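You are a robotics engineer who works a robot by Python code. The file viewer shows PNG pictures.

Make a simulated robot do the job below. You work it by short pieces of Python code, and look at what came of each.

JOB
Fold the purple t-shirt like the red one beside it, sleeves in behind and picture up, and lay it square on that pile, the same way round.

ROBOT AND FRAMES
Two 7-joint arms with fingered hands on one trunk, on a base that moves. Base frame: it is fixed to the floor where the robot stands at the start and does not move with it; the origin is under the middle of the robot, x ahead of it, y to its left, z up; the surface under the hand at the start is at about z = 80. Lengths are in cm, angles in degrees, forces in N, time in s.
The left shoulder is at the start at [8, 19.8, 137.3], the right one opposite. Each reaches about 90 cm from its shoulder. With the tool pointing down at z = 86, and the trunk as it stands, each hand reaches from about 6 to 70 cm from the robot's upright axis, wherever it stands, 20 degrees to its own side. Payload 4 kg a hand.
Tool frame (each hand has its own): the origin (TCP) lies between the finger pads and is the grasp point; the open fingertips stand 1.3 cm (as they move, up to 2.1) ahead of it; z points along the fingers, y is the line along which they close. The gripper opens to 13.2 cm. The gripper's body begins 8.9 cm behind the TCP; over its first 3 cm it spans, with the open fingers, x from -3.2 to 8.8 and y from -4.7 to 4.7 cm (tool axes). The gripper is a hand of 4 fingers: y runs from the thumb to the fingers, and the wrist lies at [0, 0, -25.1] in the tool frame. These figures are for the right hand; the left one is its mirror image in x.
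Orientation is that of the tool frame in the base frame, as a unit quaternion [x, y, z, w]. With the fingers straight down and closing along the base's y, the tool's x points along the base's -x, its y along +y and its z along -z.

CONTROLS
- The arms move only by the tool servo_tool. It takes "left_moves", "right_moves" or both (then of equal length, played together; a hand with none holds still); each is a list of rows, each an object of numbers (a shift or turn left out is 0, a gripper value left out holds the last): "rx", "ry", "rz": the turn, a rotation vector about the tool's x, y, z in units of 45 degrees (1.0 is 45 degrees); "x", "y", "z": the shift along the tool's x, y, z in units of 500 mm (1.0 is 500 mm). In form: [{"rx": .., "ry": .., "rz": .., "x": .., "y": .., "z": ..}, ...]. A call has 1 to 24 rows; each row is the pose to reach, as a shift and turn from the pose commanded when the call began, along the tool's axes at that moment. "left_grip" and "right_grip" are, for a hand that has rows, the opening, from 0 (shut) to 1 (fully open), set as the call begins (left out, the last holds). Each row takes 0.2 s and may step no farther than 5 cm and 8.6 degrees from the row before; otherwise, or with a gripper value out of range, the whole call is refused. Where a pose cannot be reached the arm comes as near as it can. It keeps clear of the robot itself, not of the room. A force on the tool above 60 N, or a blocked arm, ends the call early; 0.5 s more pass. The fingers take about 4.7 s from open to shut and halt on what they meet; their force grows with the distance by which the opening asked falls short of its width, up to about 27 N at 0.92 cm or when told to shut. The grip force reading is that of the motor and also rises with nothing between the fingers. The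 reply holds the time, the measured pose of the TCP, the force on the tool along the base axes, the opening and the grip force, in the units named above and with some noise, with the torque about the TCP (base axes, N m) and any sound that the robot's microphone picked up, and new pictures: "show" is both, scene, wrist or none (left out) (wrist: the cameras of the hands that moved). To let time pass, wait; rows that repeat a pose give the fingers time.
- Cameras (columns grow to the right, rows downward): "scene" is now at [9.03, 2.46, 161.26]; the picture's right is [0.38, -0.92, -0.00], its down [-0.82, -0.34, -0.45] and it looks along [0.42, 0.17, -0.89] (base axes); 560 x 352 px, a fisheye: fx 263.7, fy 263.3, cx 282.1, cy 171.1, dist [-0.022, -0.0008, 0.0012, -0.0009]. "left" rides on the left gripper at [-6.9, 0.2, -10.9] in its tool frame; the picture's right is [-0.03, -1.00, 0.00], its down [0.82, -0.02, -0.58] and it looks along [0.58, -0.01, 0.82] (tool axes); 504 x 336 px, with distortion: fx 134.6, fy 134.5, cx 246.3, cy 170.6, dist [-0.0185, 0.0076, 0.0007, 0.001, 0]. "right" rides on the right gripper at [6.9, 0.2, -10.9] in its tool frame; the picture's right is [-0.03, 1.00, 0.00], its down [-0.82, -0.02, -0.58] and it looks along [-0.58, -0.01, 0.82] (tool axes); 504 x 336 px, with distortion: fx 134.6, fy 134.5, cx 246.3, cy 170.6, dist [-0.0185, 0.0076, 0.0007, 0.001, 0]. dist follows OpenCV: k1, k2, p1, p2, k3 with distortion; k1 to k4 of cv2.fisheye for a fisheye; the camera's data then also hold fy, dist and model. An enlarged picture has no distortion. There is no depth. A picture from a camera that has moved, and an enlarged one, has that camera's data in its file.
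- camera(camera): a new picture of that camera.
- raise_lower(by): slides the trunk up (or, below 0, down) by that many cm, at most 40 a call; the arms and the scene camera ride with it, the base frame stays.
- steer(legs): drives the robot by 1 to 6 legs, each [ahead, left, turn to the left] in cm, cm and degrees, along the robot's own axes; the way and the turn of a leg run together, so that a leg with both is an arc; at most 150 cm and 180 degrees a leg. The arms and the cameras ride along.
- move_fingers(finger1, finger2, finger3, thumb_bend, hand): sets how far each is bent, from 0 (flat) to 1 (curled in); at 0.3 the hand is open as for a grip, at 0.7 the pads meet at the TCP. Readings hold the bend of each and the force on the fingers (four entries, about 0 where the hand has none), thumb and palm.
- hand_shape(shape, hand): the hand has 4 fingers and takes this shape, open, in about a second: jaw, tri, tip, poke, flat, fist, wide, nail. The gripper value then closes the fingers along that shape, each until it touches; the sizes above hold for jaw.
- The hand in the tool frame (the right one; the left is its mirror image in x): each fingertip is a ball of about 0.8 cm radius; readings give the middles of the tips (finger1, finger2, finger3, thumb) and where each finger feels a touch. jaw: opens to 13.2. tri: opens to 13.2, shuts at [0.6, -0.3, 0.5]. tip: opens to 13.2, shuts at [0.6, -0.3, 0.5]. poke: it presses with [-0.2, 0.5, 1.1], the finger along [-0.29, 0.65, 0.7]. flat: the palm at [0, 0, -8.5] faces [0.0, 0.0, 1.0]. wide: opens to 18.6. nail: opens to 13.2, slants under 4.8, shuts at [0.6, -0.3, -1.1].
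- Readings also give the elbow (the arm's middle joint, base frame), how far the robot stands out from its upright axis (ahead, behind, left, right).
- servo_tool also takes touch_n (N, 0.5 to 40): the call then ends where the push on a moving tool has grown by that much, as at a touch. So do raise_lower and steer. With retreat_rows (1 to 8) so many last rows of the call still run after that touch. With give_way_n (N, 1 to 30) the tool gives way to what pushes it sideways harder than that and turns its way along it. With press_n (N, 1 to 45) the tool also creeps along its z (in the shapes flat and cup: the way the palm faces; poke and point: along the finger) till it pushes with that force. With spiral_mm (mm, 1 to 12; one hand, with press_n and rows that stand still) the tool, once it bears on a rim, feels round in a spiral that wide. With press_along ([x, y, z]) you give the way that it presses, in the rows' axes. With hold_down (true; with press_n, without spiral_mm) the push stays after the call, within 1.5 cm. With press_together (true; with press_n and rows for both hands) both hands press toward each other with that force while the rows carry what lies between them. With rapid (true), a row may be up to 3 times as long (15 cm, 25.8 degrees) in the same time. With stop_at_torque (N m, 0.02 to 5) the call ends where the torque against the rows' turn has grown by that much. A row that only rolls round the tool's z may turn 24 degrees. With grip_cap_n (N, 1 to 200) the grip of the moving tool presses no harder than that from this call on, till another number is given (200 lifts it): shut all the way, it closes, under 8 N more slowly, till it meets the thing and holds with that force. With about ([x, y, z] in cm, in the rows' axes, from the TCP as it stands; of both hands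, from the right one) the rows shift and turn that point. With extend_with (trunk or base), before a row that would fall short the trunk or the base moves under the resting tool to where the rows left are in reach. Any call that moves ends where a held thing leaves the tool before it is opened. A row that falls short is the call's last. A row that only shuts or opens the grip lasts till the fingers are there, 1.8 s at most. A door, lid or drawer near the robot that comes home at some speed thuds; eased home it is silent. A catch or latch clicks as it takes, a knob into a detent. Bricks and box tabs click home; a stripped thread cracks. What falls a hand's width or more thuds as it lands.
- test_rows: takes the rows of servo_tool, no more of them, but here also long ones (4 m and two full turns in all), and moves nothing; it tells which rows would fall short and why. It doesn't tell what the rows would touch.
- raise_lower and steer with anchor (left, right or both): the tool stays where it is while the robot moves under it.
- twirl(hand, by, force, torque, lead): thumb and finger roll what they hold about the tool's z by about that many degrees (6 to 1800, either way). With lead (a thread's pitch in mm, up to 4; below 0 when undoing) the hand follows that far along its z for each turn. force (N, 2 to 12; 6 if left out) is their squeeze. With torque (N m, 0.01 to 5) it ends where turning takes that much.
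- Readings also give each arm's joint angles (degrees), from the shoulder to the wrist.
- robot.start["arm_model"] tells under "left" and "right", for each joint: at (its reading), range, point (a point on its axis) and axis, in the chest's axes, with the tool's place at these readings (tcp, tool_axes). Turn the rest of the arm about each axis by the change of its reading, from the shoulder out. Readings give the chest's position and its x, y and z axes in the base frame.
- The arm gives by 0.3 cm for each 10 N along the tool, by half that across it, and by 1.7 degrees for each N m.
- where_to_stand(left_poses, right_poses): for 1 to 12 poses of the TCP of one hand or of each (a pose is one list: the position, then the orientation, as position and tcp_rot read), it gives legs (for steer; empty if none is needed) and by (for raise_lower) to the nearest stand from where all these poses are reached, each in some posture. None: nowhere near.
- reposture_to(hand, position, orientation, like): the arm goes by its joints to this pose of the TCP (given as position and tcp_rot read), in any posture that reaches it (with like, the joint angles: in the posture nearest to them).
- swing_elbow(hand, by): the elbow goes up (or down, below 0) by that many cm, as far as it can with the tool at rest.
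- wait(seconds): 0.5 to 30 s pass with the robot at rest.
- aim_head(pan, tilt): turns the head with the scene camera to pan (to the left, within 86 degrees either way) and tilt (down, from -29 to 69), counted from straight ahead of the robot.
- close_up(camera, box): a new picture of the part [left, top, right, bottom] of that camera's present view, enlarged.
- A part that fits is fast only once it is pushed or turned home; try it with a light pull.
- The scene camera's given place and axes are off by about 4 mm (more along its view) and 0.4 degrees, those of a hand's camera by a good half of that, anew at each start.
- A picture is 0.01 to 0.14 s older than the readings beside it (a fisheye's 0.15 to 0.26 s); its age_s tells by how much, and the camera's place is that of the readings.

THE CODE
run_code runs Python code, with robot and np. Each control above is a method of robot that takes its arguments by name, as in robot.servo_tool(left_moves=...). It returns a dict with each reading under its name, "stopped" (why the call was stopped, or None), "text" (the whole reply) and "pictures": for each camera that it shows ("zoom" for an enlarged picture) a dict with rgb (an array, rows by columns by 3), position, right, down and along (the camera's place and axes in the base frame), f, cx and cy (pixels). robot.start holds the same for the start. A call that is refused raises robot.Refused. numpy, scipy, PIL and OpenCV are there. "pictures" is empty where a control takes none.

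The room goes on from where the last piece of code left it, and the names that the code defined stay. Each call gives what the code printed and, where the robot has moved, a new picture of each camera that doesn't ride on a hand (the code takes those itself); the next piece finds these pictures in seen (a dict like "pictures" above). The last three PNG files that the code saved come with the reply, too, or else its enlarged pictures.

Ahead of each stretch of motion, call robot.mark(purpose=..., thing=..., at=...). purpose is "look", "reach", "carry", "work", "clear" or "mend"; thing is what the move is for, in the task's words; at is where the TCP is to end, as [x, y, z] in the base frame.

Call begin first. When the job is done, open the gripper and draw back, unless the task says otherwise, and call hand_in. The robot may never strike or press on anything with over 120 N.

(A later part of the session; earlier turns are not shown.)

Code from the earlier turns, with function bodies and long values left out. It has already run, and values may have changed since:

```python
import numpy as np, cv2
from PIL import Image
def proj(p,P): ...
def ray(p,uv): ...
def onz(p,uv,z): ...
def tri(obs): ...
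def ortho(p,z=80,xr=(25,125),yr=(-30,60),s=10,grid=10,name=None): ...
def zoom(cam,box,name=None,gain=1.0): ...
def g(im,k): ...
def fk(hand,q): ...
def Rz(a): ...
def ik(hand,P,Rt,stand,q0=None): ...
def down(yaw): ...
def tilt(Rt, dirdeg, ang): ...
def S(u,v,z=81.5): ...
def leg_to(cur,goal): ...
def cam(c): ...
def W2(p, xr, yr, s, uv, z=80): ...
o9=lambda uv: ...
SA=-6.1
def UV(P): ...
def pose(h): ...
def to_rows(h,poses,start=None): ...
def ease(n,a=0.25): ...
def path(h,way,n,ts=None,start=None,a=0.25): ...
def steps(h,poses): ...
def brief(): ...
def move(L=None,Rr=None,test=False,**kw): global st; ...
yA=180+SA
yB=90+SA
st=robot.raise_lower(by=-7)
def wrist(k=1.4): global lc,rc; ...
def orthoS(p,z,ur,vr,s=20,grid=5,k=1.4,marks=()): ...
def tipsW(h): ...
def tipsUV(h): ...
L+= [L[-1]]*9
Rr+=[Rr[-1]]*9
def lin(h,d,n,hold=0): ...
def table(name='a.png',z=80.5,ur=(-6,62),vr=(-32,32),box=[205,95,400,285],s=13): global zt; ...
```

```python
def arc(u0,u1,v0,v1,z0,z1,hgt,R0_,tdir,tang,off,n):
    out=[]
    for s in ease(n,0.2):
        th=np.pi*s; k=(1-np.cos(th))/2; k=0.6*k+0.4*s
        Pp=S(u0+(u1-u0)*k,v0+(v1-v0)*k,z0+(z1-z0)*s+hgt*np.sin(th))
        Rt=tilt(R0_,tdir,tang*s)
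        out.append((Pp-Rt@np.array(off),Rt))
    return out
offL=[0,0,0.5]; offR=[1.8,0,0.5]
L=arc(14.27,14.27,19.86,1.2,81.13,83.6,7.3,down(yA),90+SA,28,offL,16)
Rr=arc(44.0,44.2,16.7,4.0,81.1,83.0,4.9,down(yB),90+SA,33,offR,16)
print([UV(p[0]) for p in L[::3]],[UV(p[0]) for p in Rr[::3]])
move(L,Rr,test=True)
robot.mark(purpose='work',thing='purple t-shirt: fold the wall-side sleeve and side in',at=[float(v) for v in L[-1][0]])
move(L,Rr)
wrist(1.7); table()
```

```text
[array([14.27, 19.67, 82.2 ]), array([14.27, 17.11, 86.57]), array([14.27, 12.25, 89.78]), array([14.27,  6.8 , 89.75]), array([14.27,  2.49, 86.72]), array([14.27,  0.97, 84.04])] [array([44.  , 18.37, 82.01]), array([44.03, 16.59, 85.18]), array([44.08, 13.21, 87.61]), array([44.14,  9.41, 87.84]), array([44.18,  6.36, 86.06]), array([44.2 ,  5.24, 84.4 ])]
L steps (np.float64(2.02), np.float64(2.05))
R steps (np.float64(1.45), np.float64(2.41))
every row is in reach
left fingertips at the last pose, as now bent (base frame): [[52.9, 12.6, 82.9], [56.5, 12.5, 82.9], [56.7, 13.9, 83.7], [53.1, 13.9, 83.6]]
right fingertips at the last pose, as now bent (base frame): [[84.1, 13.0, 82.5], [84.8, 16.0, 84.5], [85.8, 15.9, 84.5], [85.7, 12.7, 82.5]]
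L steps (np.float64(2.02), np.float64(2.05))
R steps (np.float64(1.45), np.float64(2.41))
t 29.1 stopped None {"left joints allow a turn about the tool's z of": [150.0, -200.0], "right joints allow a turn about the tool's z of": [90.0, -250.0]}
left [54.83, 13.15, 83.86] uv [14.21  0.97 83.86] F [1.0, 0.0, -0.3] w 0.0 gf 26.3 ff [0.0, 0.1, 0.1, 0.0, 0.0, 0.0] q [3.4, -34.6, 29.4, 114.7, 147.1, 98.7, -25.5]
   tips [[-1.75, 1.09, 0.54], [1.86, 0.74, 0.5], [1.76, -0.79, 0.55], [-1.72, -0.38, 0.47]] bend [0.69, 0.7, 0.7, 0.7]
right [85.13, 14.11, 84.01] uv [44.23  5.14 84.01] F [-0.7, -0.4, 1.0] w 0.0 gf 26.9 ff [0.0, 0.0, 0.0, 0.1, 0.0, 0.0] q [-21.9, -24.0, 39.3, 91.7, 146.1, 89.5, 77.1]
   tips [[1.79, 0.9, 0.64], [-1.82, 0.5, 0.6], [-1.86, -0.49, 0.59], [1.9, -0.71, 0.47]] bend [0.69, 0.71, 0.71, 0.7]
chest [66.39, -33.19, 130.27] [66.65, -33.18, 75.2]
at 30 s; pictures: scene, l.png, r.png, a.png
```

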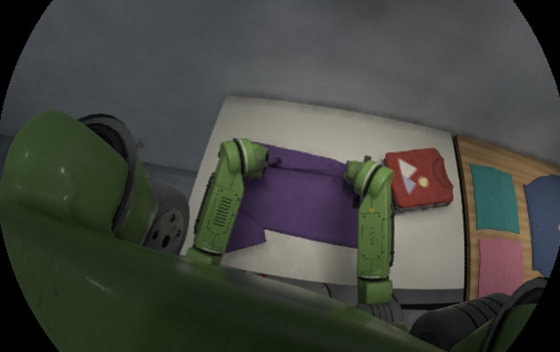

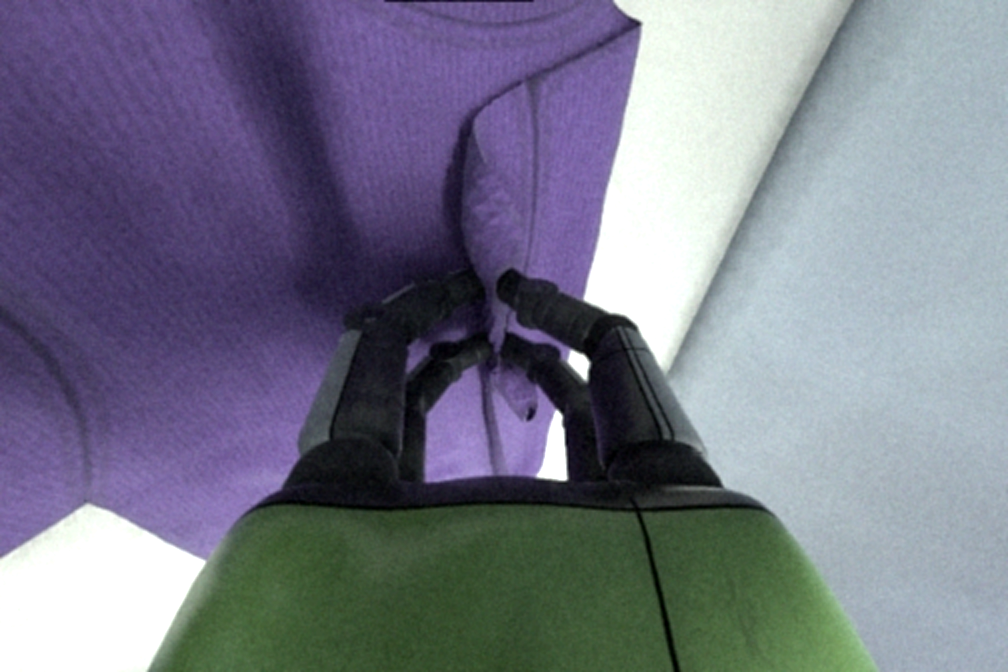

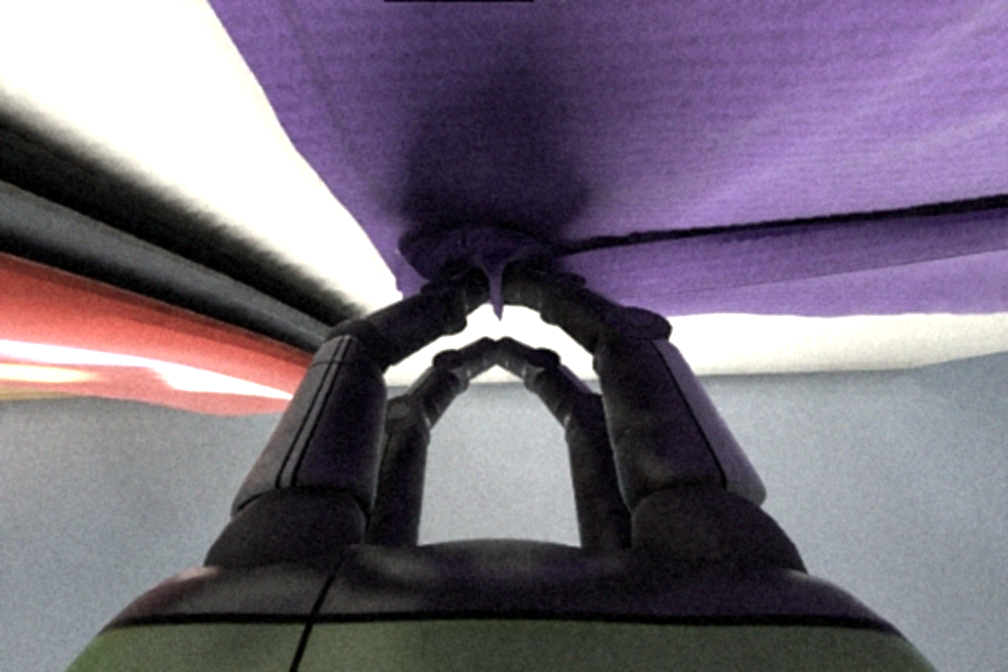

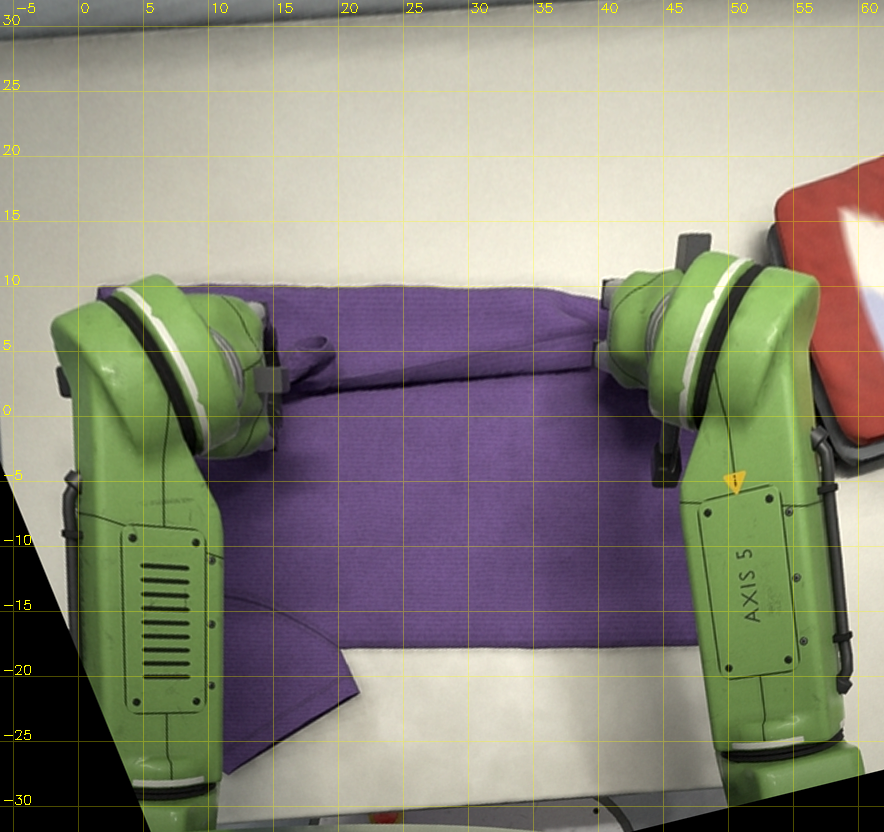

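```python
PL,RL=pose('left'); PR,RR=pose('right')
gL=S(14.2,-21.9,87); gR=S(45.8,-18.2,87)
L=[(PL,RL)]*4+path('left',[(S(14.2,-2.5,88.5),tilt(down(yA),90+SA,22)),(S(14.2,-12,90),tilt(down(yA),90+SA,10)),(gL,down(yA))],16)
Rr=[(PR,RR)]*4+path('right',[(S(44.4,1.5,88.5),tilt(down(yB),90+SA,26)),(S(45,-9,90),tilt(down(yB),90+SA,12)),(gR,down(yB))],16)
move(L,Rr,test=True)
robot.mark(purpose='reach',thing='purple t-shirt: near sleeve and hem corner',at=[float(v) for v in S(14.2,-21.9,81.6)])
move(L,Rr,left_grip=5/13.2,right_grip=4.5/13.2)
wrist(1.5); table()
```

```text
L steps (np.float64(2.12), np.float64(2.45))
R steps (np.float64(2.14), np.float64(2.63))
every row is in reach
left fingertips at the last pose, as now bent (base frame): [[50.4, -10.4, 86.4], [54.0, -10.6, 86.4], [54.2, -9.0, 86.3], [50.5, -9.0, 86.4]]
right fingertips at the last pose, as now bent (base frame): [[83.1, -11.0, 86.3], [83.9, -7.4, 86.3], [84.9, -7.5, 86.3], [84.7, -11.2, 86.4]]
L steps (np.float64(2.12), np.float64(2.45))
R steps (np.float64(2.14), np.float64(2.63))
t 34.7 stopped None {"left joints allow a turn about the tool's z of": [130.0, -230.0], "right joints allow a turn about the tool's z of": [140.0, -220.0]}
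left [52.3, -9.7, 86.94] uv [ 14.12 -22.02  86.94] F [-1.2, 1.7, 0.7] w 5.09 gf 0.0 ff [0.0, 0.0, 0.1, 0.0, 0.0, 0.1] q [-0.4, -61.7, 36.3, 135.0, 125.5, 140.9, -45.6]
   tips [[-1.77, 3.29, 0.49], [1.85, 3.23, 0.41], [1.8, -3.33, 0.49], [-1.7, -3.29, 0.49]] bend [0.55, 0.55, 0.55, 0.55]
right [84.2, -9.35, 86.99] uv [ 45.8  -18.29  86.99] F [-0.5, 0.8, 0.0] w 4.45 gf 0.1 ff [0.1, 0.1, 0.1, 0.0, 0.0, 0.1] q [-24.0, -58.3, 66.0, 102.6, 124.0, 142.2, 49.6]
   tips [[1.79, 3.02, 0.49], [-1.78, 3.0, 0.45], [-1.85, -2.95, 0.51], [1.89, -3.0, 0.54]] bend [0.57, 0.56, 0.56, 0.57]
chest [66.38, -33.34, 129.91] [66.65, -33.18, 75.2]
at 35 s; pictures: scene, l.png, r.png, a.png
```

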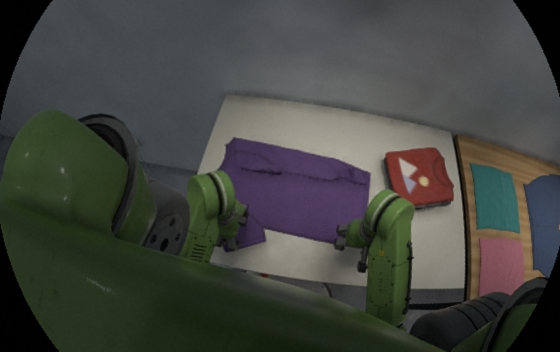

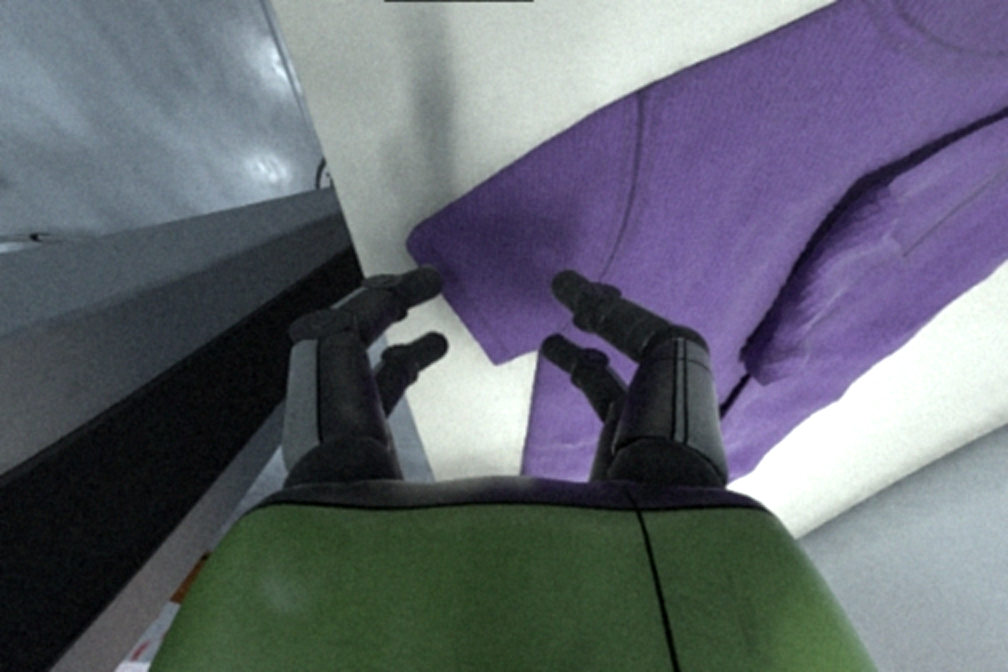

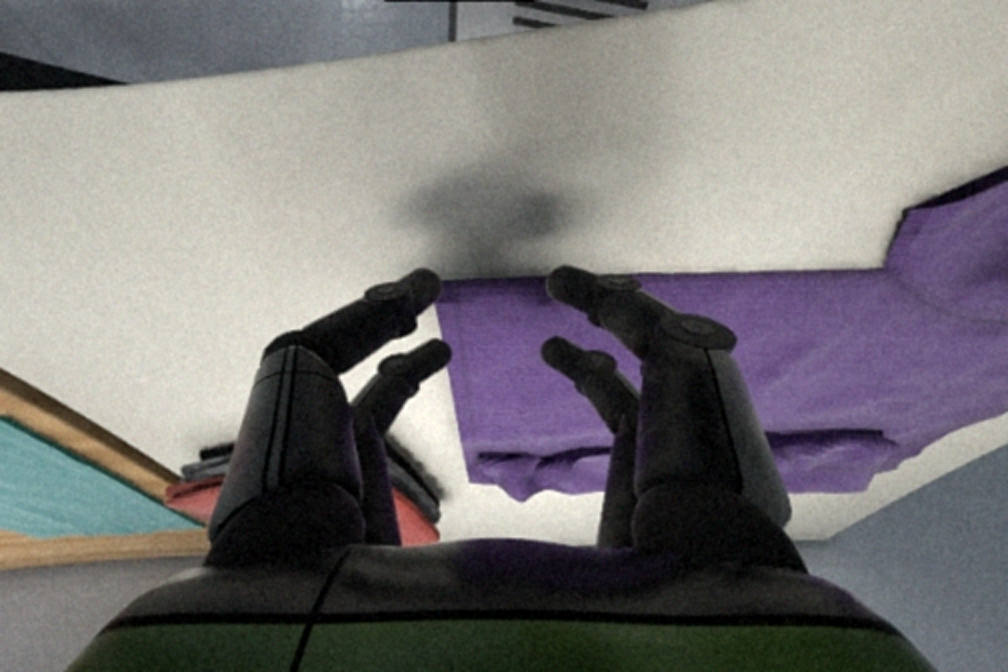

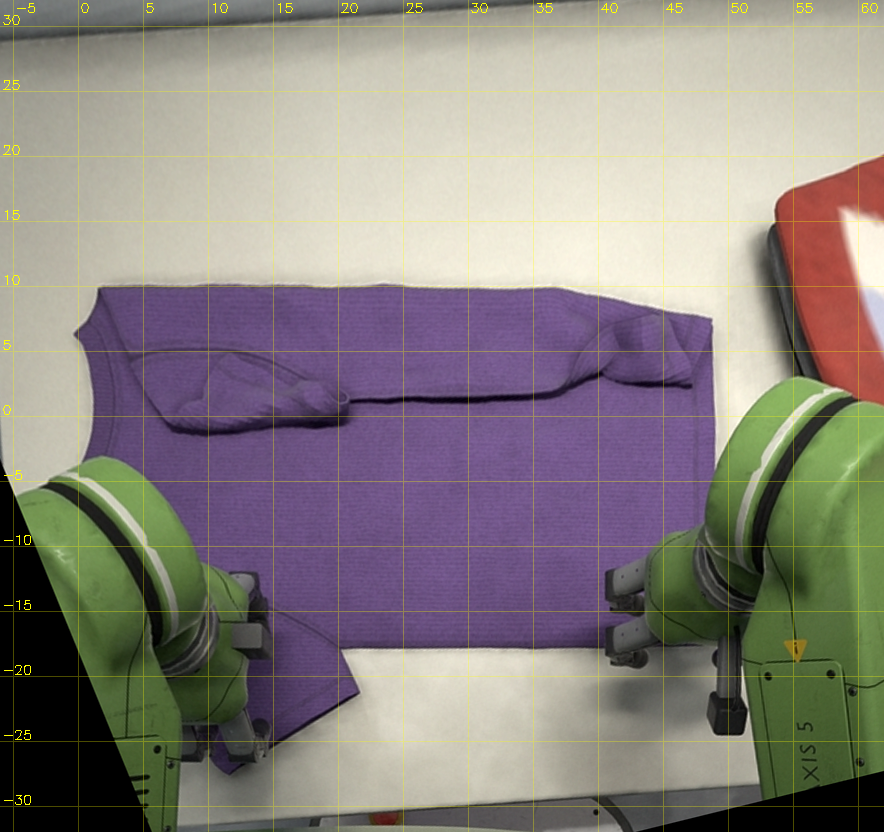

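```python
za=zoom('scene',[330,150,385,205]); zb=zoom('scene',[220,130,295,195])
Image.fromarray(g(np.hstack([zb['rgb'],za['rgb']]),2.0)).save('a.png')
zoom('right',[220,205,340,265],'r.png',2.2)
a=orthoS(lc,80.5,(2,28),(-34,-10),marks=tipsUV('left')); b=orthoS(rc,80.5,(34,60),(-28,-4),marks=tipsUV('right'))
Image.fromarray(np.hstack([a,b])).save('l.png')
```

```text
at 35 s; pictures: a.png, r.png, l.png
```

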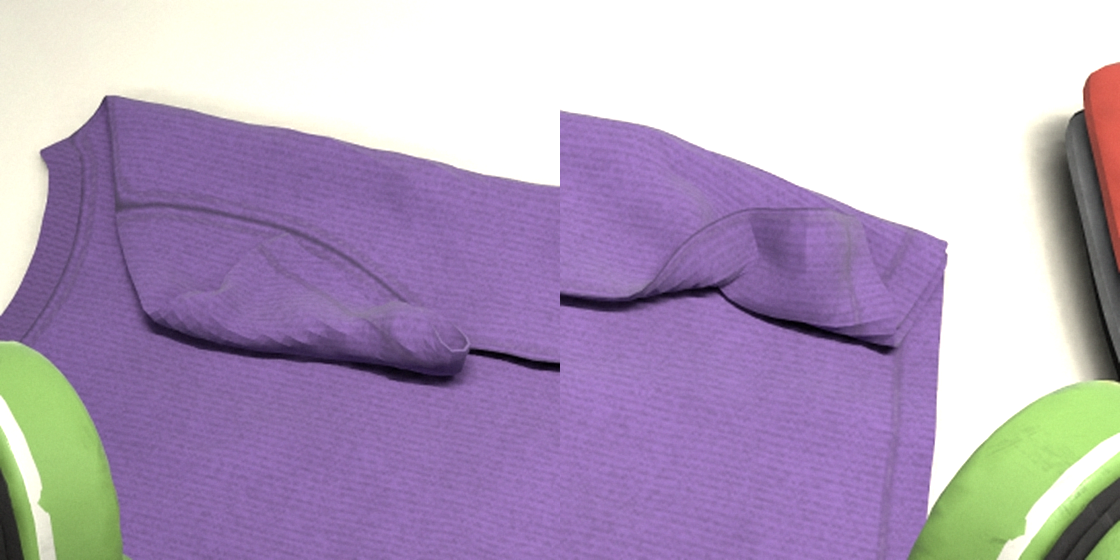

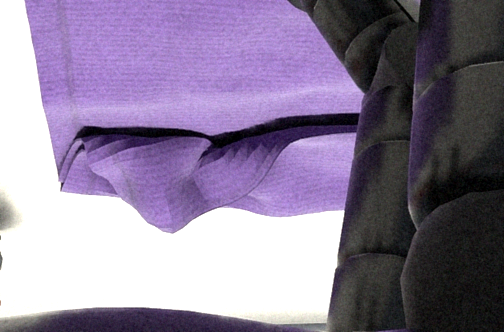

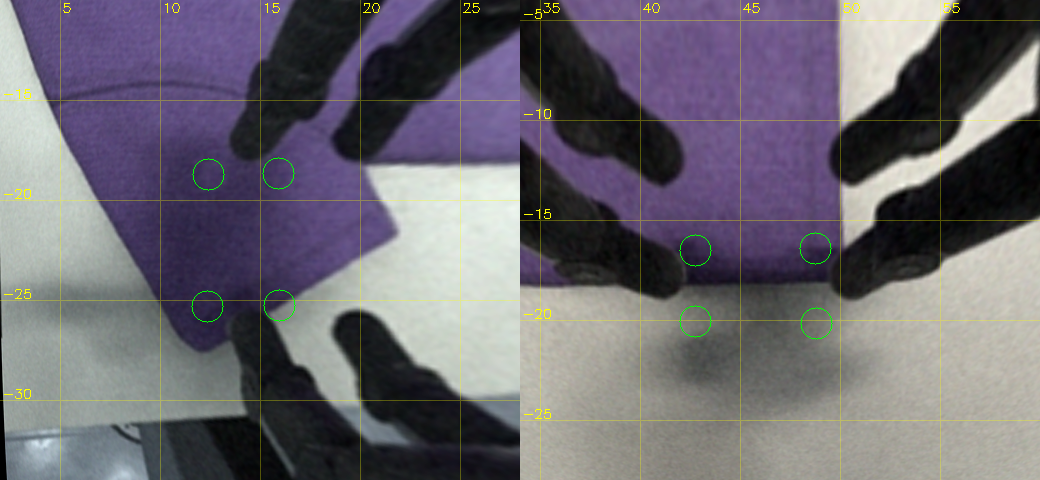

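```python
L=path('left',[(S(13.6,-23.3,82.4),down(yA+31))],14,a=0.15); Rr=path('right',[(S(46.8,-15.3,82.4),down(yA))],14,a=0.15)
move(L,Rr,test=True)
move(L,Rr,left_grip=3/13.2,right_grip=3/13.2)
move(lin('left',[0,0,-0.6],2,6),lin('right',[0,0,-0.6],2,6),press_n=7)
wrist(1.5)
```

```text
L steps (np.float64(0.38), np.float64(2.48))
R steps (np.float64(0.45), np.float64(7.2))
every row is in reach
left fingertips at the last pose, as now bent (base frame): [[51.4, -14.5, 81.9], [54.6, -13.0, 81.9], [51.9, -7.0, 81.9], [48.6, -8.6, 81.9]]
right fingertips at the last pose, as now bent (base frame): [[86.9, -9.6, 81.8], [83.4, -9.2, 81.8], [84.0, -3.2, 81.8], [87.7, -3.6, 81.8]]
L steps (np.float64(0.38), np.float64(2.48))
R steps (np.float64(0.45), np.float64(7.2))
t 38.5 stopped None {"left joints allow a turn about the tool's z of": [170.0, -180.0], "right joints allow a turn about the tool's z of": [230.0, -140.0]}
left [51.64, -10.88, 82.43] uv [ 13.59 -23.27  82.43] F [0.6, 2.7, -0.9] w 2.94 gf 0.0 ff [0.0, 0.1, 0.1, 0.0, 0.1, 0.0] q [1.3, -55.1, 19.2, 138.3, 134.5, 127.7, -7.4]
   tips [[-1.84, 2.36, 0.45], [1.84, 2.31, 0.5], [1.76, -2.29, 0.53], [-1.84, -2.37, 0.49]] bend [0.61, 0.61, 0.61, 0.61]
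right [85.43, -6.42, 82.33] uv [ 46.71 -15.24  82.33] F [-1.6, -0.3, 0.8] w 3.04 gf 0.0 ff [0.1, 0.0, 0.0, 0.0, 0.0, 0.0] q [-19.7, -54.7, 68.5, 88.0, 134.4, 127.8, -34.2]
   tips [[1.84, 2.17, 0.56], [-1.76, 2.3, 0.46], [-1.76, -2.34, 0.5], [1.81, -2.3, 0.48]] bend [0.61, 0.61, 0.61, 0.61]
chest [66.37, -33.31, 129.9] [66.65, -33.18, 75.2]
L steps (np.float64(0.3), np.float64(0.0))
R steps (np.float64(0.3), np.float64(0.0))
t 40.6 stopped None {'left_mean force': [0.63, 0.64, 7.66], 'right_mean force': [1.06, -0.46, 7.79], "left joints allow a turn about the tool's z of": [170.0, -180.0], "right joints allow a turn about the tool's z of": [220.0, -140.0]}
left [51.65, -10.87, 81.59] uv [ 13.6  -23.26  81.59] F [0.5, 1.2, 6.7] w 2.82 gf 0.0 ff [0.1, 0.0, 0.1, 0.0, 0.0, 0.0] q [1.3, -54.4, 17.7, 137.5, 136.1, 125.2, -5.8]
   tips [[-1.83, 2.16, 0.49], [1.84, 2.31, 0.5], [1.76, -2.29, 0.53], [-1.88, -2.33, 0.57]] bend [0.61, 0.61, 0.61, 0.62]
right [85.43, -6.36, 81.58] uv [ 46.71 -15.18  81.58] F [1.4, -1.2, 7.7] w 2.88 gf 0.1 ff [0.0, 0.1, 0.0, 0.1, 0.0, 0.0] q [-19.7, -53.7, 66.8, 87.9, 135.5, 125.9, -33.0]
   tips [[1.83, 2.28, 0.46], [-1.82, 2.32, 0.53], [-1.87, -2.19, 0.53], [1.77, -2.28, 0.56]] bend [0.61, 0.61, 0.61, 0.62]
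chest [66.36, -33.44, 129.91] [66.65, -33.18, 75.2]
at 41 s; pictures: scene, l.png, r.png
```

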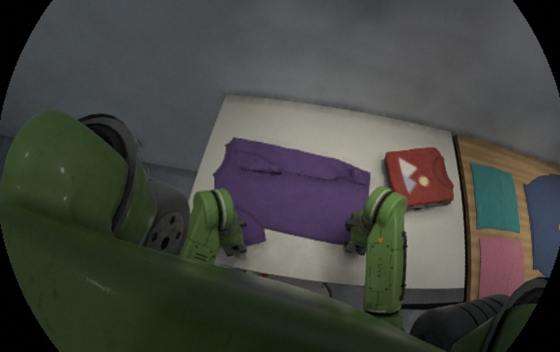

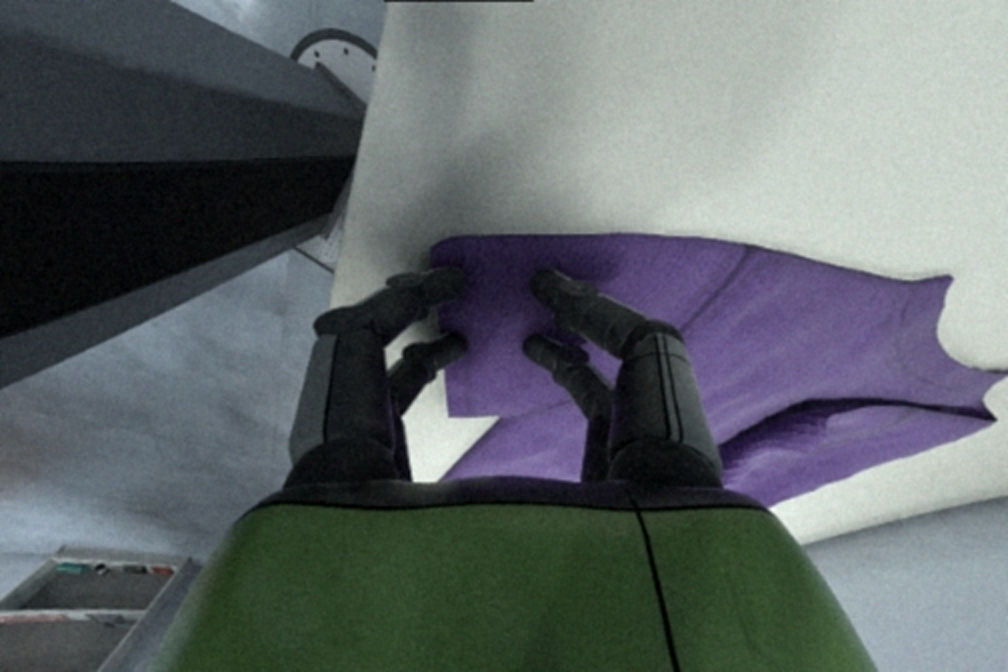

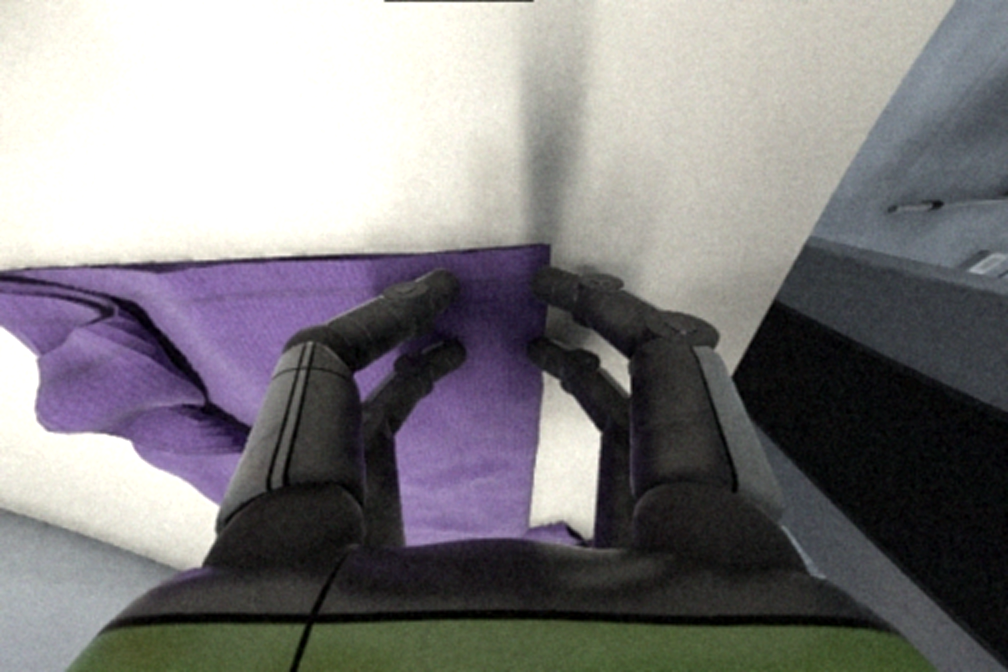

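```python
robot.mark(purpose='work',thing='purple t-shirt: pinch the near sleeve and hem corner',at=[float(v) for v in S(13,-22.3,81.6)])
move(lin('left',[-0.6,1.0,0],5,4),lin('right',[0,1.1,0],5,4),press_n=7,left_grip=0,right_grip=0)
zoom('left',[190,90,310,215],'l.png',2.2); zoom('right',[190,90,310,215],'r.png',2.0); table()
```

```text
L steps (np.float64(0.23), np.float64(0.0))
R steps (np.float64(0.22), np.float64(0.0))
t 42.4 stopped stopped in row 7 (left hand): the arm was blocked (forearm on the robot's body); the commanded pose is now the measured one {'left_mean force': [4.96, 2.15, 13.22], 'right_mean force': [0.69, -1.77, 6.75], "left joints allow a turn about the tool's z of": [160.0, -180.0], "right joints allow a turn about the tool's z of": [220.0, -140.0], 'the left forearm leant on something, up to 67 N': '', 'hardest press of base, trunk or arm so far': '67 N', 'stops so far': 1, 'stopped in row 7 (left hand)': "the arm was blocked (forearm on the robot's body); the commanded pose is now the measured one"}
left [51.11, -10.14, 81.71] uv [ 12.98 -22.59  81.71] F [0.1, 1.7, 4.4] w 0.0 gf 2.5 ff [0.1, 0.0, 0.0, 0.0, 0.1, 0.0] q [4.2, -53.7, 19.8, 136.1, 134.2, 128.1, -11.2]
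   tips [[-1.79, 1.21, 0.59], [1.8, 1.09, 0.7], [1.79, -0.61, 0.6], [-1.88, -0.74, 0.55]] bend [0.68, 0.68, 0.7, 0.7]
right [85.37, -5.32, 81.73] uv [ 46.54 -14.15  81.73] F [-1.8, 0.4, 4.6] w 0.0 gf 3.1 ff [0.0, 0.0, 0.0, 0.1, 0.0, 0.1] q [-18.9, -51.9, 67.4, 86.0, 135.4, 126.8, -34.6]
   tips [[1.81, 0.96, 0.69], [-1.75, 0.68, 0.68], [-1.82, -0.99, 0.67], [1.9, -0.67, 0.59]] bend [0.68, 0.7, 0.68, 0.7]
chest [66.13, -33.37, 129.83] [66.65, -33.18, 75.2]
at 43 s; hardest press of base, trunk or arm so far: 67 N; pictures: scene, l.png, r.png, a.png
```

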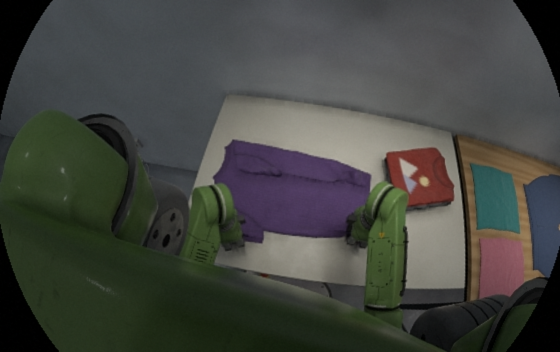

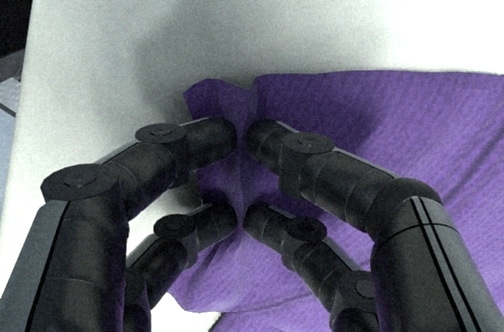

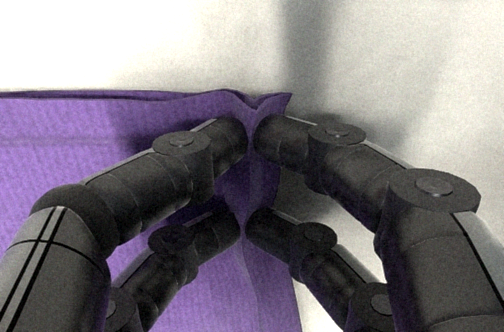

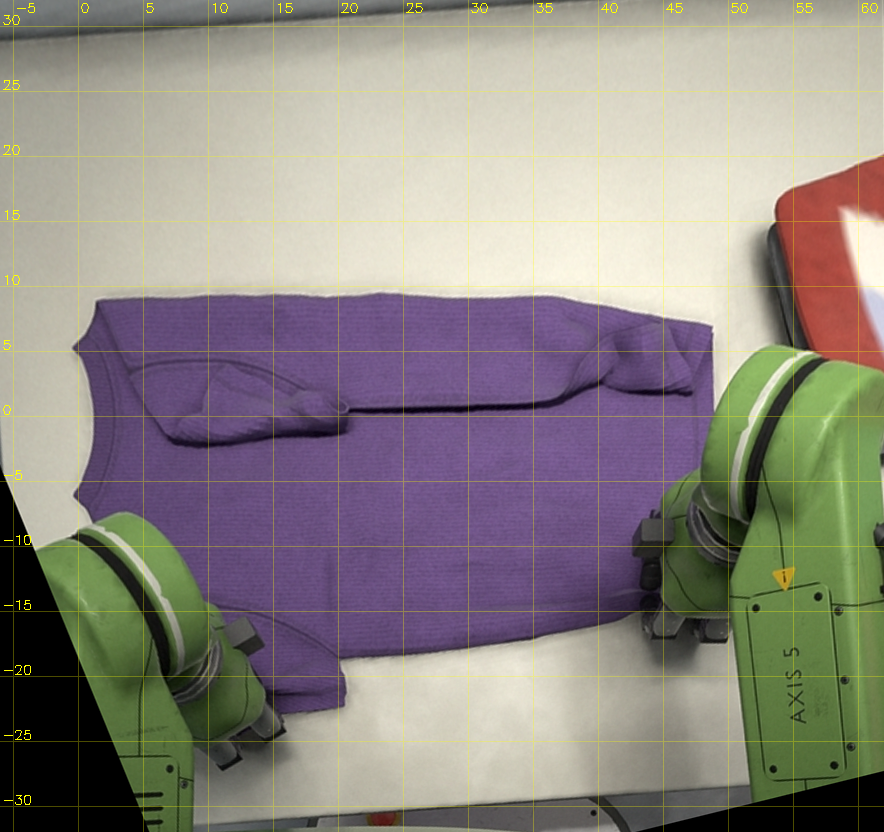

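```python
def stand():
    c=st['chest position']; return (c[0],c[1],st['robot x, y, heading'][2],c[2])
def check(h,poses,sd=None,every=2,q=None):
    sd=sd or stand(); q=np.array(st[h+'_joint angles']) if q is None else q; out=[]
    for i,(P,Rt) in enumerate(poses):
        q,e,pts=ik(h,P,Rt,sd,q); el=Rz(-sd[2])@(pts[3]-[sd[0],sd[1],0]); out.append(pts)
        if i%every==0 or i==len(poses)-1: print(h,i,UV(P),np.round(q),'err',round(e,2),'elbow(robot)',np.round(el,1))
    return out
check('left',[pose('left')])
def arc2(p0,p1,hgt,y0,y1,tdir,tang,off,n,ubump=0):
    out=[]
    for s in ease(n,0.2):
        th=np.pi*s; k=(1-np.cos(th))/2; k=0.6*k+0.4*s
        Pp=S(p0[0]+(p1[0]-p0[0])*k+ubump*np.sin(th)**0.6*(1-0.4*s) if s<1 else p1[0],p0[1]+(p1[1]-p0[1])*k,p0[2]+(p1[2]-p0[2])*s+hgt*np.sin(th))
        Rt=tilt(down(y0+(y1-y0)*s),tdir,tang*s)
        out.append((Pp-Rt@np.array(off),Rt))
    return out
L=arc2((13.6,-22.5,81.2),(13.2,0.5,84.0),8.6,yA+31,yA-31,-90+SA-15,22,[0,0,0.5],18,ubump=0.8)
Rr=arc2((46.55,-14.15,81.2),(46.6,-7.0,82.6),2.8,yA,yA,-90+SA,22,[0,0,0.5],18)
check('left',L,every=1); check('right',Rr,every=4)
move(L,Rr,test=True)
```

```text
left 0 [ 12.98 -22.59  81.71] [  4. -54.  20. 136. 134. 128. -11.] err 0.0 elbow(robot) [-11.9  18.3 103.9]
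left 0 [ 13.74 -22.31  82.26] [  0. -53.  21. 136. 132. 132.  -9.] err 0.0 elbow(robot) [-11.3  19.7 103.6]
left 1 [ 13.87 -21.87  83.35] [ -0. -54.  26. 134. 128. 137. -15.] err 0.0 elbow(robot) [-10.3  19.9 103.4]
left 2 [ 13.98 -21.05  84.93] [ -1. -56.  35. 130. 122. 145. -25.] err 0.0 elbow(robot) [ -8.7  19.9 103.5]
left 3 [ 14.07 -19.83  86.69] [ -0. -61.  49. 122. 116. 152. -35.] err 0.0 elbow(robot) [ -6.6  19.8 104.4]
left 4 [ 14.12 -18.37  88.26] [ -0. -65.  62. 114. 111. 157. -43.] err 0.0 elbow(robot) [ -4.5  19.7 105.8]
left 5 [ 14.14 -16.7   89.59] [  0. -65.  70. 107. 106. 163. -53.] err 0.43 elbow(robot) [ -2.3  19.6 106.3]
left 6 [ 14.13 -14.86  90.63] [  1. -65.  79.  97. 105. 163. -58.] err 1.07 elbow(robot) [1.000e-01 1.960e+01 1.073e+02]
left 7 [ 14.11 -12.92  91.33] [  2. -65.  89.  85. 105. 163. -63.] err 1.02 elbow(robot) [  2.8  19.6 108.9]
left 8 [ 14.06 -10.91  91.69] [  2. -64.  94.  78. 105. 163. -67.] err 0.9 elbow(robot) [  4.4  19.6 109.7]
left 9 [14.   -8.9  91.69] [  2. -58.  94.  71. 105. 163. -72.] err 1.57 elbow(robot) [  6.6  19.7 109.5]
left 10 [13.93 -6.95 91.34] [  3. -50.  94.  63. 104. 163. -76.] err 1.77 elbow(robot) [  9.1  19.8 109.5]
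left 11 [13.85 -5.12 90.67] [  3. -43.  94.  53. 104. 163. -81.] err 1.48 elbow(robot) [ 11.8  19.9 109.8]
left 12 [13.75 -3.45 89.7 ] [  3. -36.  94.  44. 104. 163. -85.] err 0.69 elbow(robot) [ 14.2  20.1 110.5]
left 13 [13.65 -1.98 88.48] [  3. -29.  92.  37. 104. 162. -89.] err 0.0 elbow(robot) [ 16.2  20.2 110.7]
left 14 [13.54 -0.76 87.09] [  4. -23.  87.  34. 106. 160. -91.] err 0.0 elbow(robot) [ 18.   20.4 110.2]
left 15 [1.343e+01 6.000e-02 8.581e+01] [  4. -18.  82.  32. 107. 158. -92.] err 0.0 elbow(robot) [ 19.3  20.5 109.7]
left 16 [13.34  0.49 84.92] [  4. -15.  79.  31. 109. 156. -93.] err 0.0 elbow(robot) [ 20.   20.5 109.4]
left 17 [13.25  0.68 84.46] [  4. -14.  77.  31. 109. 156. -94.] err 0.0 elbow(robot) [ 20.4  20.6 109.2]
right 0 [ 46.55 -14.09  81.89] [-19. -51.  68.  85. 134. 128. -35.] err 0.0 elbow(robot) [  3.3 -21.3 104.3]
right 4 [ 46.56 -12.83  83.95] [-18. -48.  77.  75. 128. 139. -44.] err 0.0 elbow(robot) [  6.5 -20.2 105.6]
right 8 [ 46.58 -10.48  85.19] [-16. -40.  83.  58. 122. 147. -52.] err 0.0 elbow(robot) [ 11.1 -18.8 107.3]
right 12 [46.59 -8.13 84.66] [-15. -28.  83.  43. 119. 152. -56.] err 0.0 elbow(robot) [ 15.5 -17.7 108.3]
right 16 [46.6  -6.87 83.2 ] [-15. -18.  77.  33. 118. 153. -57.] err 0.0 elbow(robot) [ 18.8 -16.9 108.5]
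right 17 [46.6  -6.81 83.06] [-15. -17.  77.  33. 118. 153. -57.] err 0.0 elbow(robot) [ 19.  -16.8 108.5]
L steps (np.float64(2.15), np.float64(4.27))
R steps (np.float64(0.72), np.float64(1.43))
left hand would fall short: row 7, 8, 9, 10, 11, 12, 13 (row 7: joint 2, 6 at its end (1 is at the shoulder); short by 1.1 cm and 2.0 degrees; another posture of the arm reaches the last pose; with extend_with the robot looks for a place from which the rows are in reach)
left fingertips at the last pose, as now bent (base frame): [[51.8, 13.1, 83.9], [54.7, 11.1, 84.3], [55.7, 12.3, 83.6], [52.7, 14.3, 83.3]]
right fingertips at the last pose, as now bent (base frame): [[88.2, 0.6, 82.5], [84.6, 1.3, 82.5], [84.8, 2.8, 81.9], [88.4, 2.1, 82.0]]
at 43 s; hardest press of base, trunk or arm so far: 67 N; pictures: scene
```

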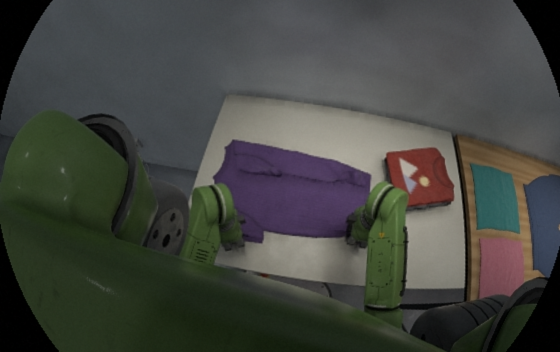

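```python
robot.mark(purpose='mend',thing='purple t-shirt: finish the pinch, elbow clear of the body',at=[float(v) for v in S(13.7,-22.5,81.7)])
move(lin('left',[0.7,0.1,0],2,2),lin('right',[0,0,0],1,3),left_grip=0,right_grip=0)
def arc2(p0,p1,hgt,y0,y1,tdir,tang,off,n,ubump=0,s0=0.5):
    out=[]
    for s in np.clip(ease(n,0.2),0,1):
        th=np.pi*s; k=(1-np.cos(th))/2; k=0.6*k+0.4*s; sn=max(np.sin(th),0)
        Pp=S(p0[0]+(p1[0]-p0[0])*k+ubump*sn**0.6*(1-0.4*s),p0[1]+(p1[1]-p0[1])*k,p0[2]+(p1[2]-p0[2])*s+hgt*sn)
        w=np.clip((s-s0)/(1-s0),0,1)
        Rt=tilt(down(y0+(y1-y0)*s),tdir,tang*w)
        out.append((Pp-Rt@np.array(off),Rt))
    return out
L=arc2((13.7,-22.5,81.2),(13.2,0.5,84.0),8.0,yA+31,yA-31,-90+SA-15,18,[0,0,0.5],18,ubump=0.7)
Rr=arc2((46.55,-14.15,81.2),(46.6,-7.0,82.6),2.8,yA,yA,-90+SA,22,[0,0,0.5],18,s0=0.1)
check('left',L,every=2)
t=move(L,Rr,test=True)
```

```text
L steps (np.float64(0.35), np.float64(0.0))
R steps (np.float64(0.0), np.float64(0.0))
t 43.6 stopped None {'left_mean force': [0.04, 1.82, 2.52], 'right_mean force': [-1.12, 0.23, 4.4], "left joints allow a turn about the tool's z of": [170.0, -180.0], "right joints allow a turn about the tool's z of": [220.0, -140.0], 'the left forearm leant on something, up to 27 N': '', 'hardest press of base, trunk or arm so far': '67 N', 'stops so far': 1}
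left [51.85, -10.13, 81.66] uv [ 13.72 -22.5   81.66] F [-0.2, 1.9, 2.4] w 0.0 gf 27.5 ff [0.0, 0.1, 0.0, 0.0, 0.0, 0.0] q [0.9, -53.1, 19.4, 135.9, 134.1, 128.4, -7.8]
   tips [[-1.79, 1.12, 0.5], [1.79, 0.87, 0.62], [1.83, -0.68, 0.5], [-1.7, -0.59, 0.46]] bend [0.68, 0.69, 0.71, 0.7]
right [85.55, -5.3, 81.68] uv [ 46.71 -14.12  81.68] F [-1.6, 0.3, 4.7] w 0.0 gf 27.0 ff [0.1, 0.0, 0.0, 0.0, 0.0, 0.0] q [-18.9, -51.8, 67.2, 85.9, 135.3, 126.6, -34.4]
   tips [[1.8, 0.98, 0.68], [-1.82, 0.72, 0.69], [-1.79, -0.91, 0.6], [1.93, -0.66, 0.63]] bend [0.68, 0.7, 0.69, 0.7]
chest [66.33, -33.36, 129.92] [66.65, -33.18, 75.2]
left 0 [ 13.82 -22.32  82.22] [  1. -53.  21. 136. 133. 130.  -9.] err 0.0 elbow(robot) [-11.6  19.5 103.8]
left 2 [ 14.02 -21.07  84.73] [  1. -55.  29. 134. 127. 139. -21.] err 0.0 elbow(robot) [ -9.9  19.5 103.6]
left 4 [ 14.12 -18.42  87.85] [  2. -59.  47. 126. 118. 150. -38.] err 0.0 elbow(robot) [ -6.6  19.3 104.2]
left 6 [ 14.1  -14.93  90.08] [  3. -62.  64. 114. 114. 155. -52.] err 0.0 elbow(robot) [ -2.8  19.2 105.4]
left 8 [ 14.01 -11.    91.1 ] [  4. -60.  74. 101. 113. 156. -63.] err 0.0 elbow(robot) [  1.2  19.2 106.1]
left 10 [13.87 -7.03 90.81] [  4. -53.  86.  79. 109. 159. -74.] err 0.0 elbow(robot) [  6.6  19.6 107.7]
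left 12 [13.7  -3.51 89.3 ] [  5. -41.  88.  61. 109. 159. -82.] err 0.0 elbow(robot) [ 11.5  20.  108.4]
left 14 [13.5  -0.81 86.9 ] [  5. -28.  83.  47. 110. 156. -88.] err 0.0 elbow(robot) [ 15.7  20.3 108.4]
left 16 [13.32  0.46 84.9 ] [  5. -20.  77.  41. 111. 154. -92.] err 0.0 elbow(robot) [ 18.2  20.5 108.2]
left 17 [13.24  0.65 84.48] [  5. -18.  76.  39. 112. 153. -93.] err 0.0 elbow(robot) [ 18.7  20.6 108.1]
L steps (np.float64(2.08), np.float64(4.66))
R steps (np.float64(0.72), np.float64(1.59))
every row is in reach
left fingertips at the last pose, as now bent (base frame): [[51.8, 13.2, 84.0], [54.8, 11.2, 84.2], [55.7, 12.4, 83.8], [52.7, 14.4, 83.6]]
right fingertips at the last pose, as now bent (base frame): [[88.0, 0.6, 82.7], [84.4, 1.3, 82.5], [84.6, 2.7, 81.9], [88.2, 2.0, 82.1]]
at 44 s; hardest press of base, trunk or arm so far: 67 N; pictures: scene
```

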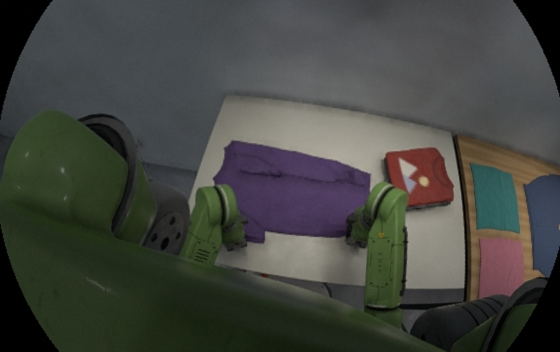

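```python
L=arc2((13.72,-22.5,81.2),(13.2,0.5,84.0),8.0,yA+31,yA-31,-90+SA-15,18,[0,0,0.5],18,ubump=1.2)
Rr=arc2((46.7,-14.12,81.2),(46.7,-7.0,82.6),2.8,yA,yA,-90+SA,22,[0,0,0.5],18,s0=0.1)
robot.mark(purpose='work',thing='purple t-shirt: fold the near sleeve and side in',at=[float(v) for v in L[-1][0]])
move(L,Rr)
wrist(1.6); table()
```

```text
L steps (np.float64(2.08), np.float64(4.66))
R steps (np.float64(0.72), np.float64(1.59))
t 48.4 stopped None {"left joints allow a turn about the tool's z of": [90.0, -270.0], "right joints allow a turn about the tool's z of": [230.0, -130.0], 'hardest press of base, trunk or arm so far': '67 N', 'stops so far': 1}
left [53.9, 13.12, 84.36] uv [13.29  0.84 84.36] F [-1.2, 2.0, 0.8] w 0.0 gf 27.0 ff [0.0, 0.1, 0.1, 0.0, 0.0, 0.0] q [4.5, -19.1, 76.3, 39.4, 113.3, 151.6, -90.9]
   tips [[-1.79, 1.12, 0.5], [1.79, 0.87, 0.62], [1.78, -0.57, 0.5], [-1.91, -0.38, 0.51]] bend [0.68, 0.69, 0.71, 0.7]
right [86.4, 1.94, 82.86] uv [46.79 -6.83 82.86] F [-1.8, 0.5, 0.0] w 0.0 gf 27.0 ff [0.0, 0.0, 0.1, 0.0, 0.0, 0.1] q [-15.1, -18.3, 77.7, 32.4, 120.6, 149.8, -54.5]
   tips [[1.8, 0.98, 0.68], [-1.82, 0.72, 0.69], [-1.79, -0.91, 0.6], [1.93, -0.66, 0.63]] bend [0.68, 0.7, 0.69, 0.7]
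chest [66.41, -33.06, 130.29] [66.65, -33.18, 75.2]
at 49 s; hardest press of base, trunk or arm so far: 67 N; pictures: scene, l.png, r.png, a.png
```

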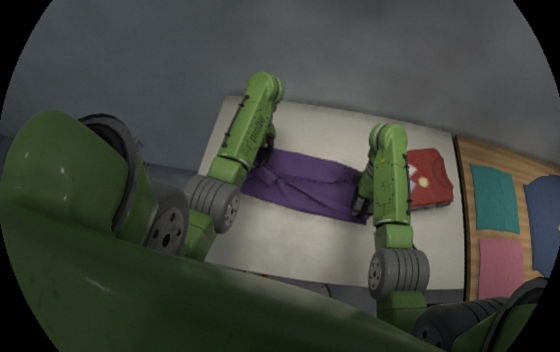

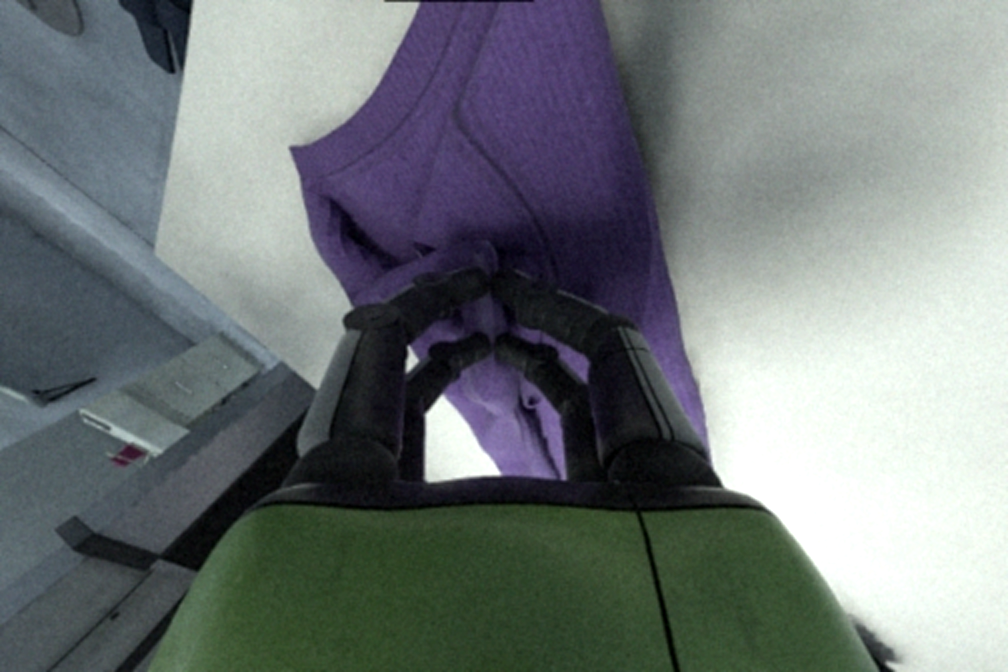

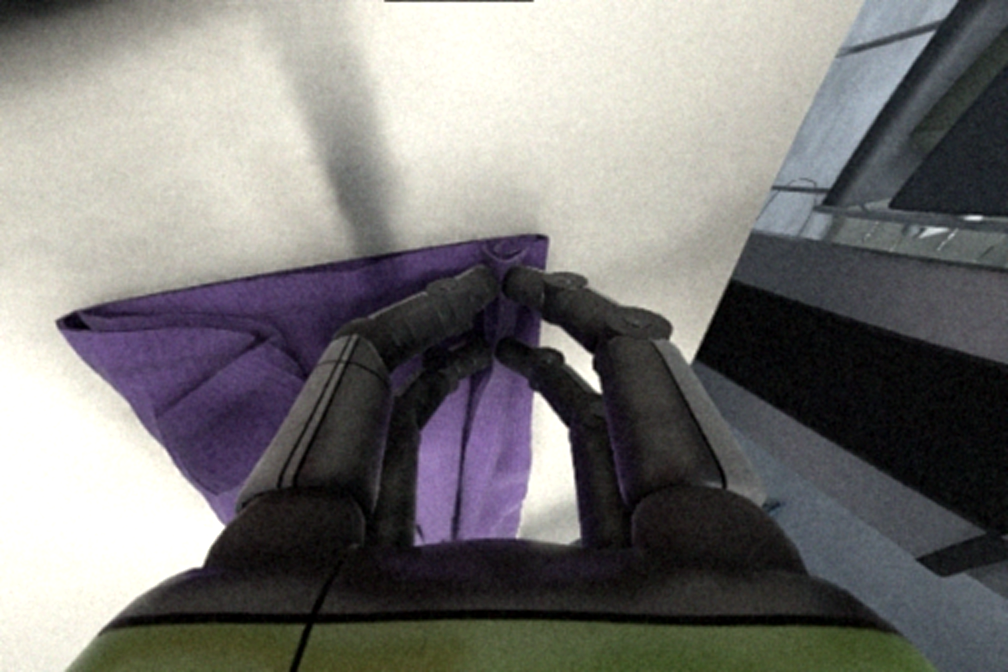

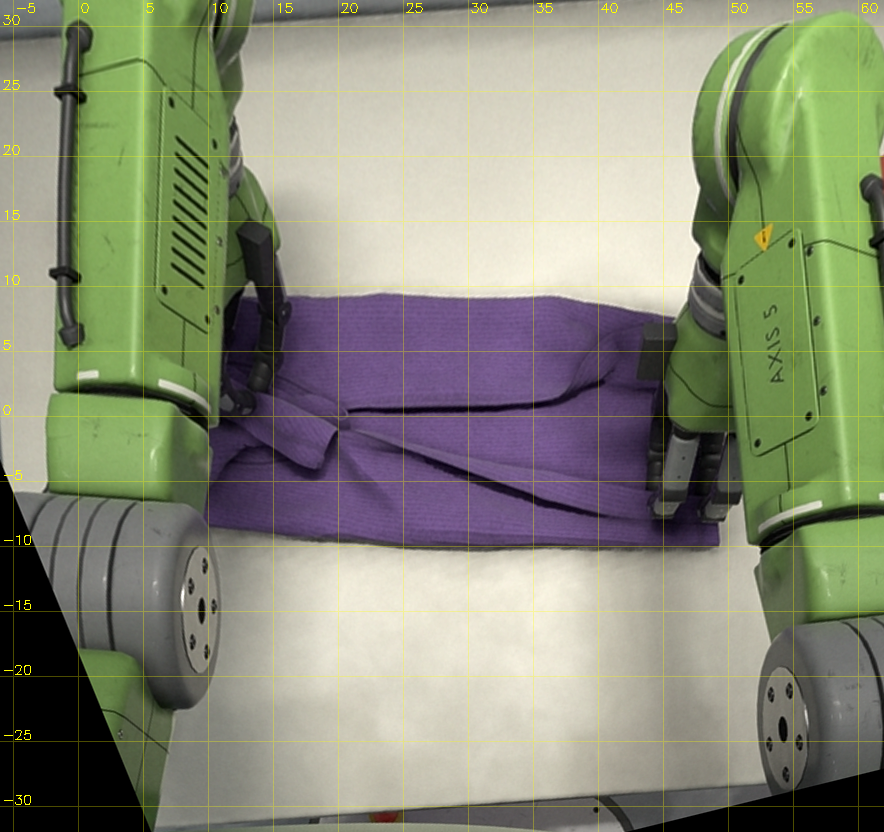

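```python
a=orthoS(lc,80.6,(-6,26),(-16,14),s=25,k=1.7); Image.fromarray(a).save('a.png')
zoom('left',[120,40,300,200],'l.png',2.2)
zoom('scene',[230,135,320,215],'r.png',2.0)
```

```text
at 49 s; hardest press of base, trunk or arm so far: 67 N; pictures: a.png, l.png, r.png
```

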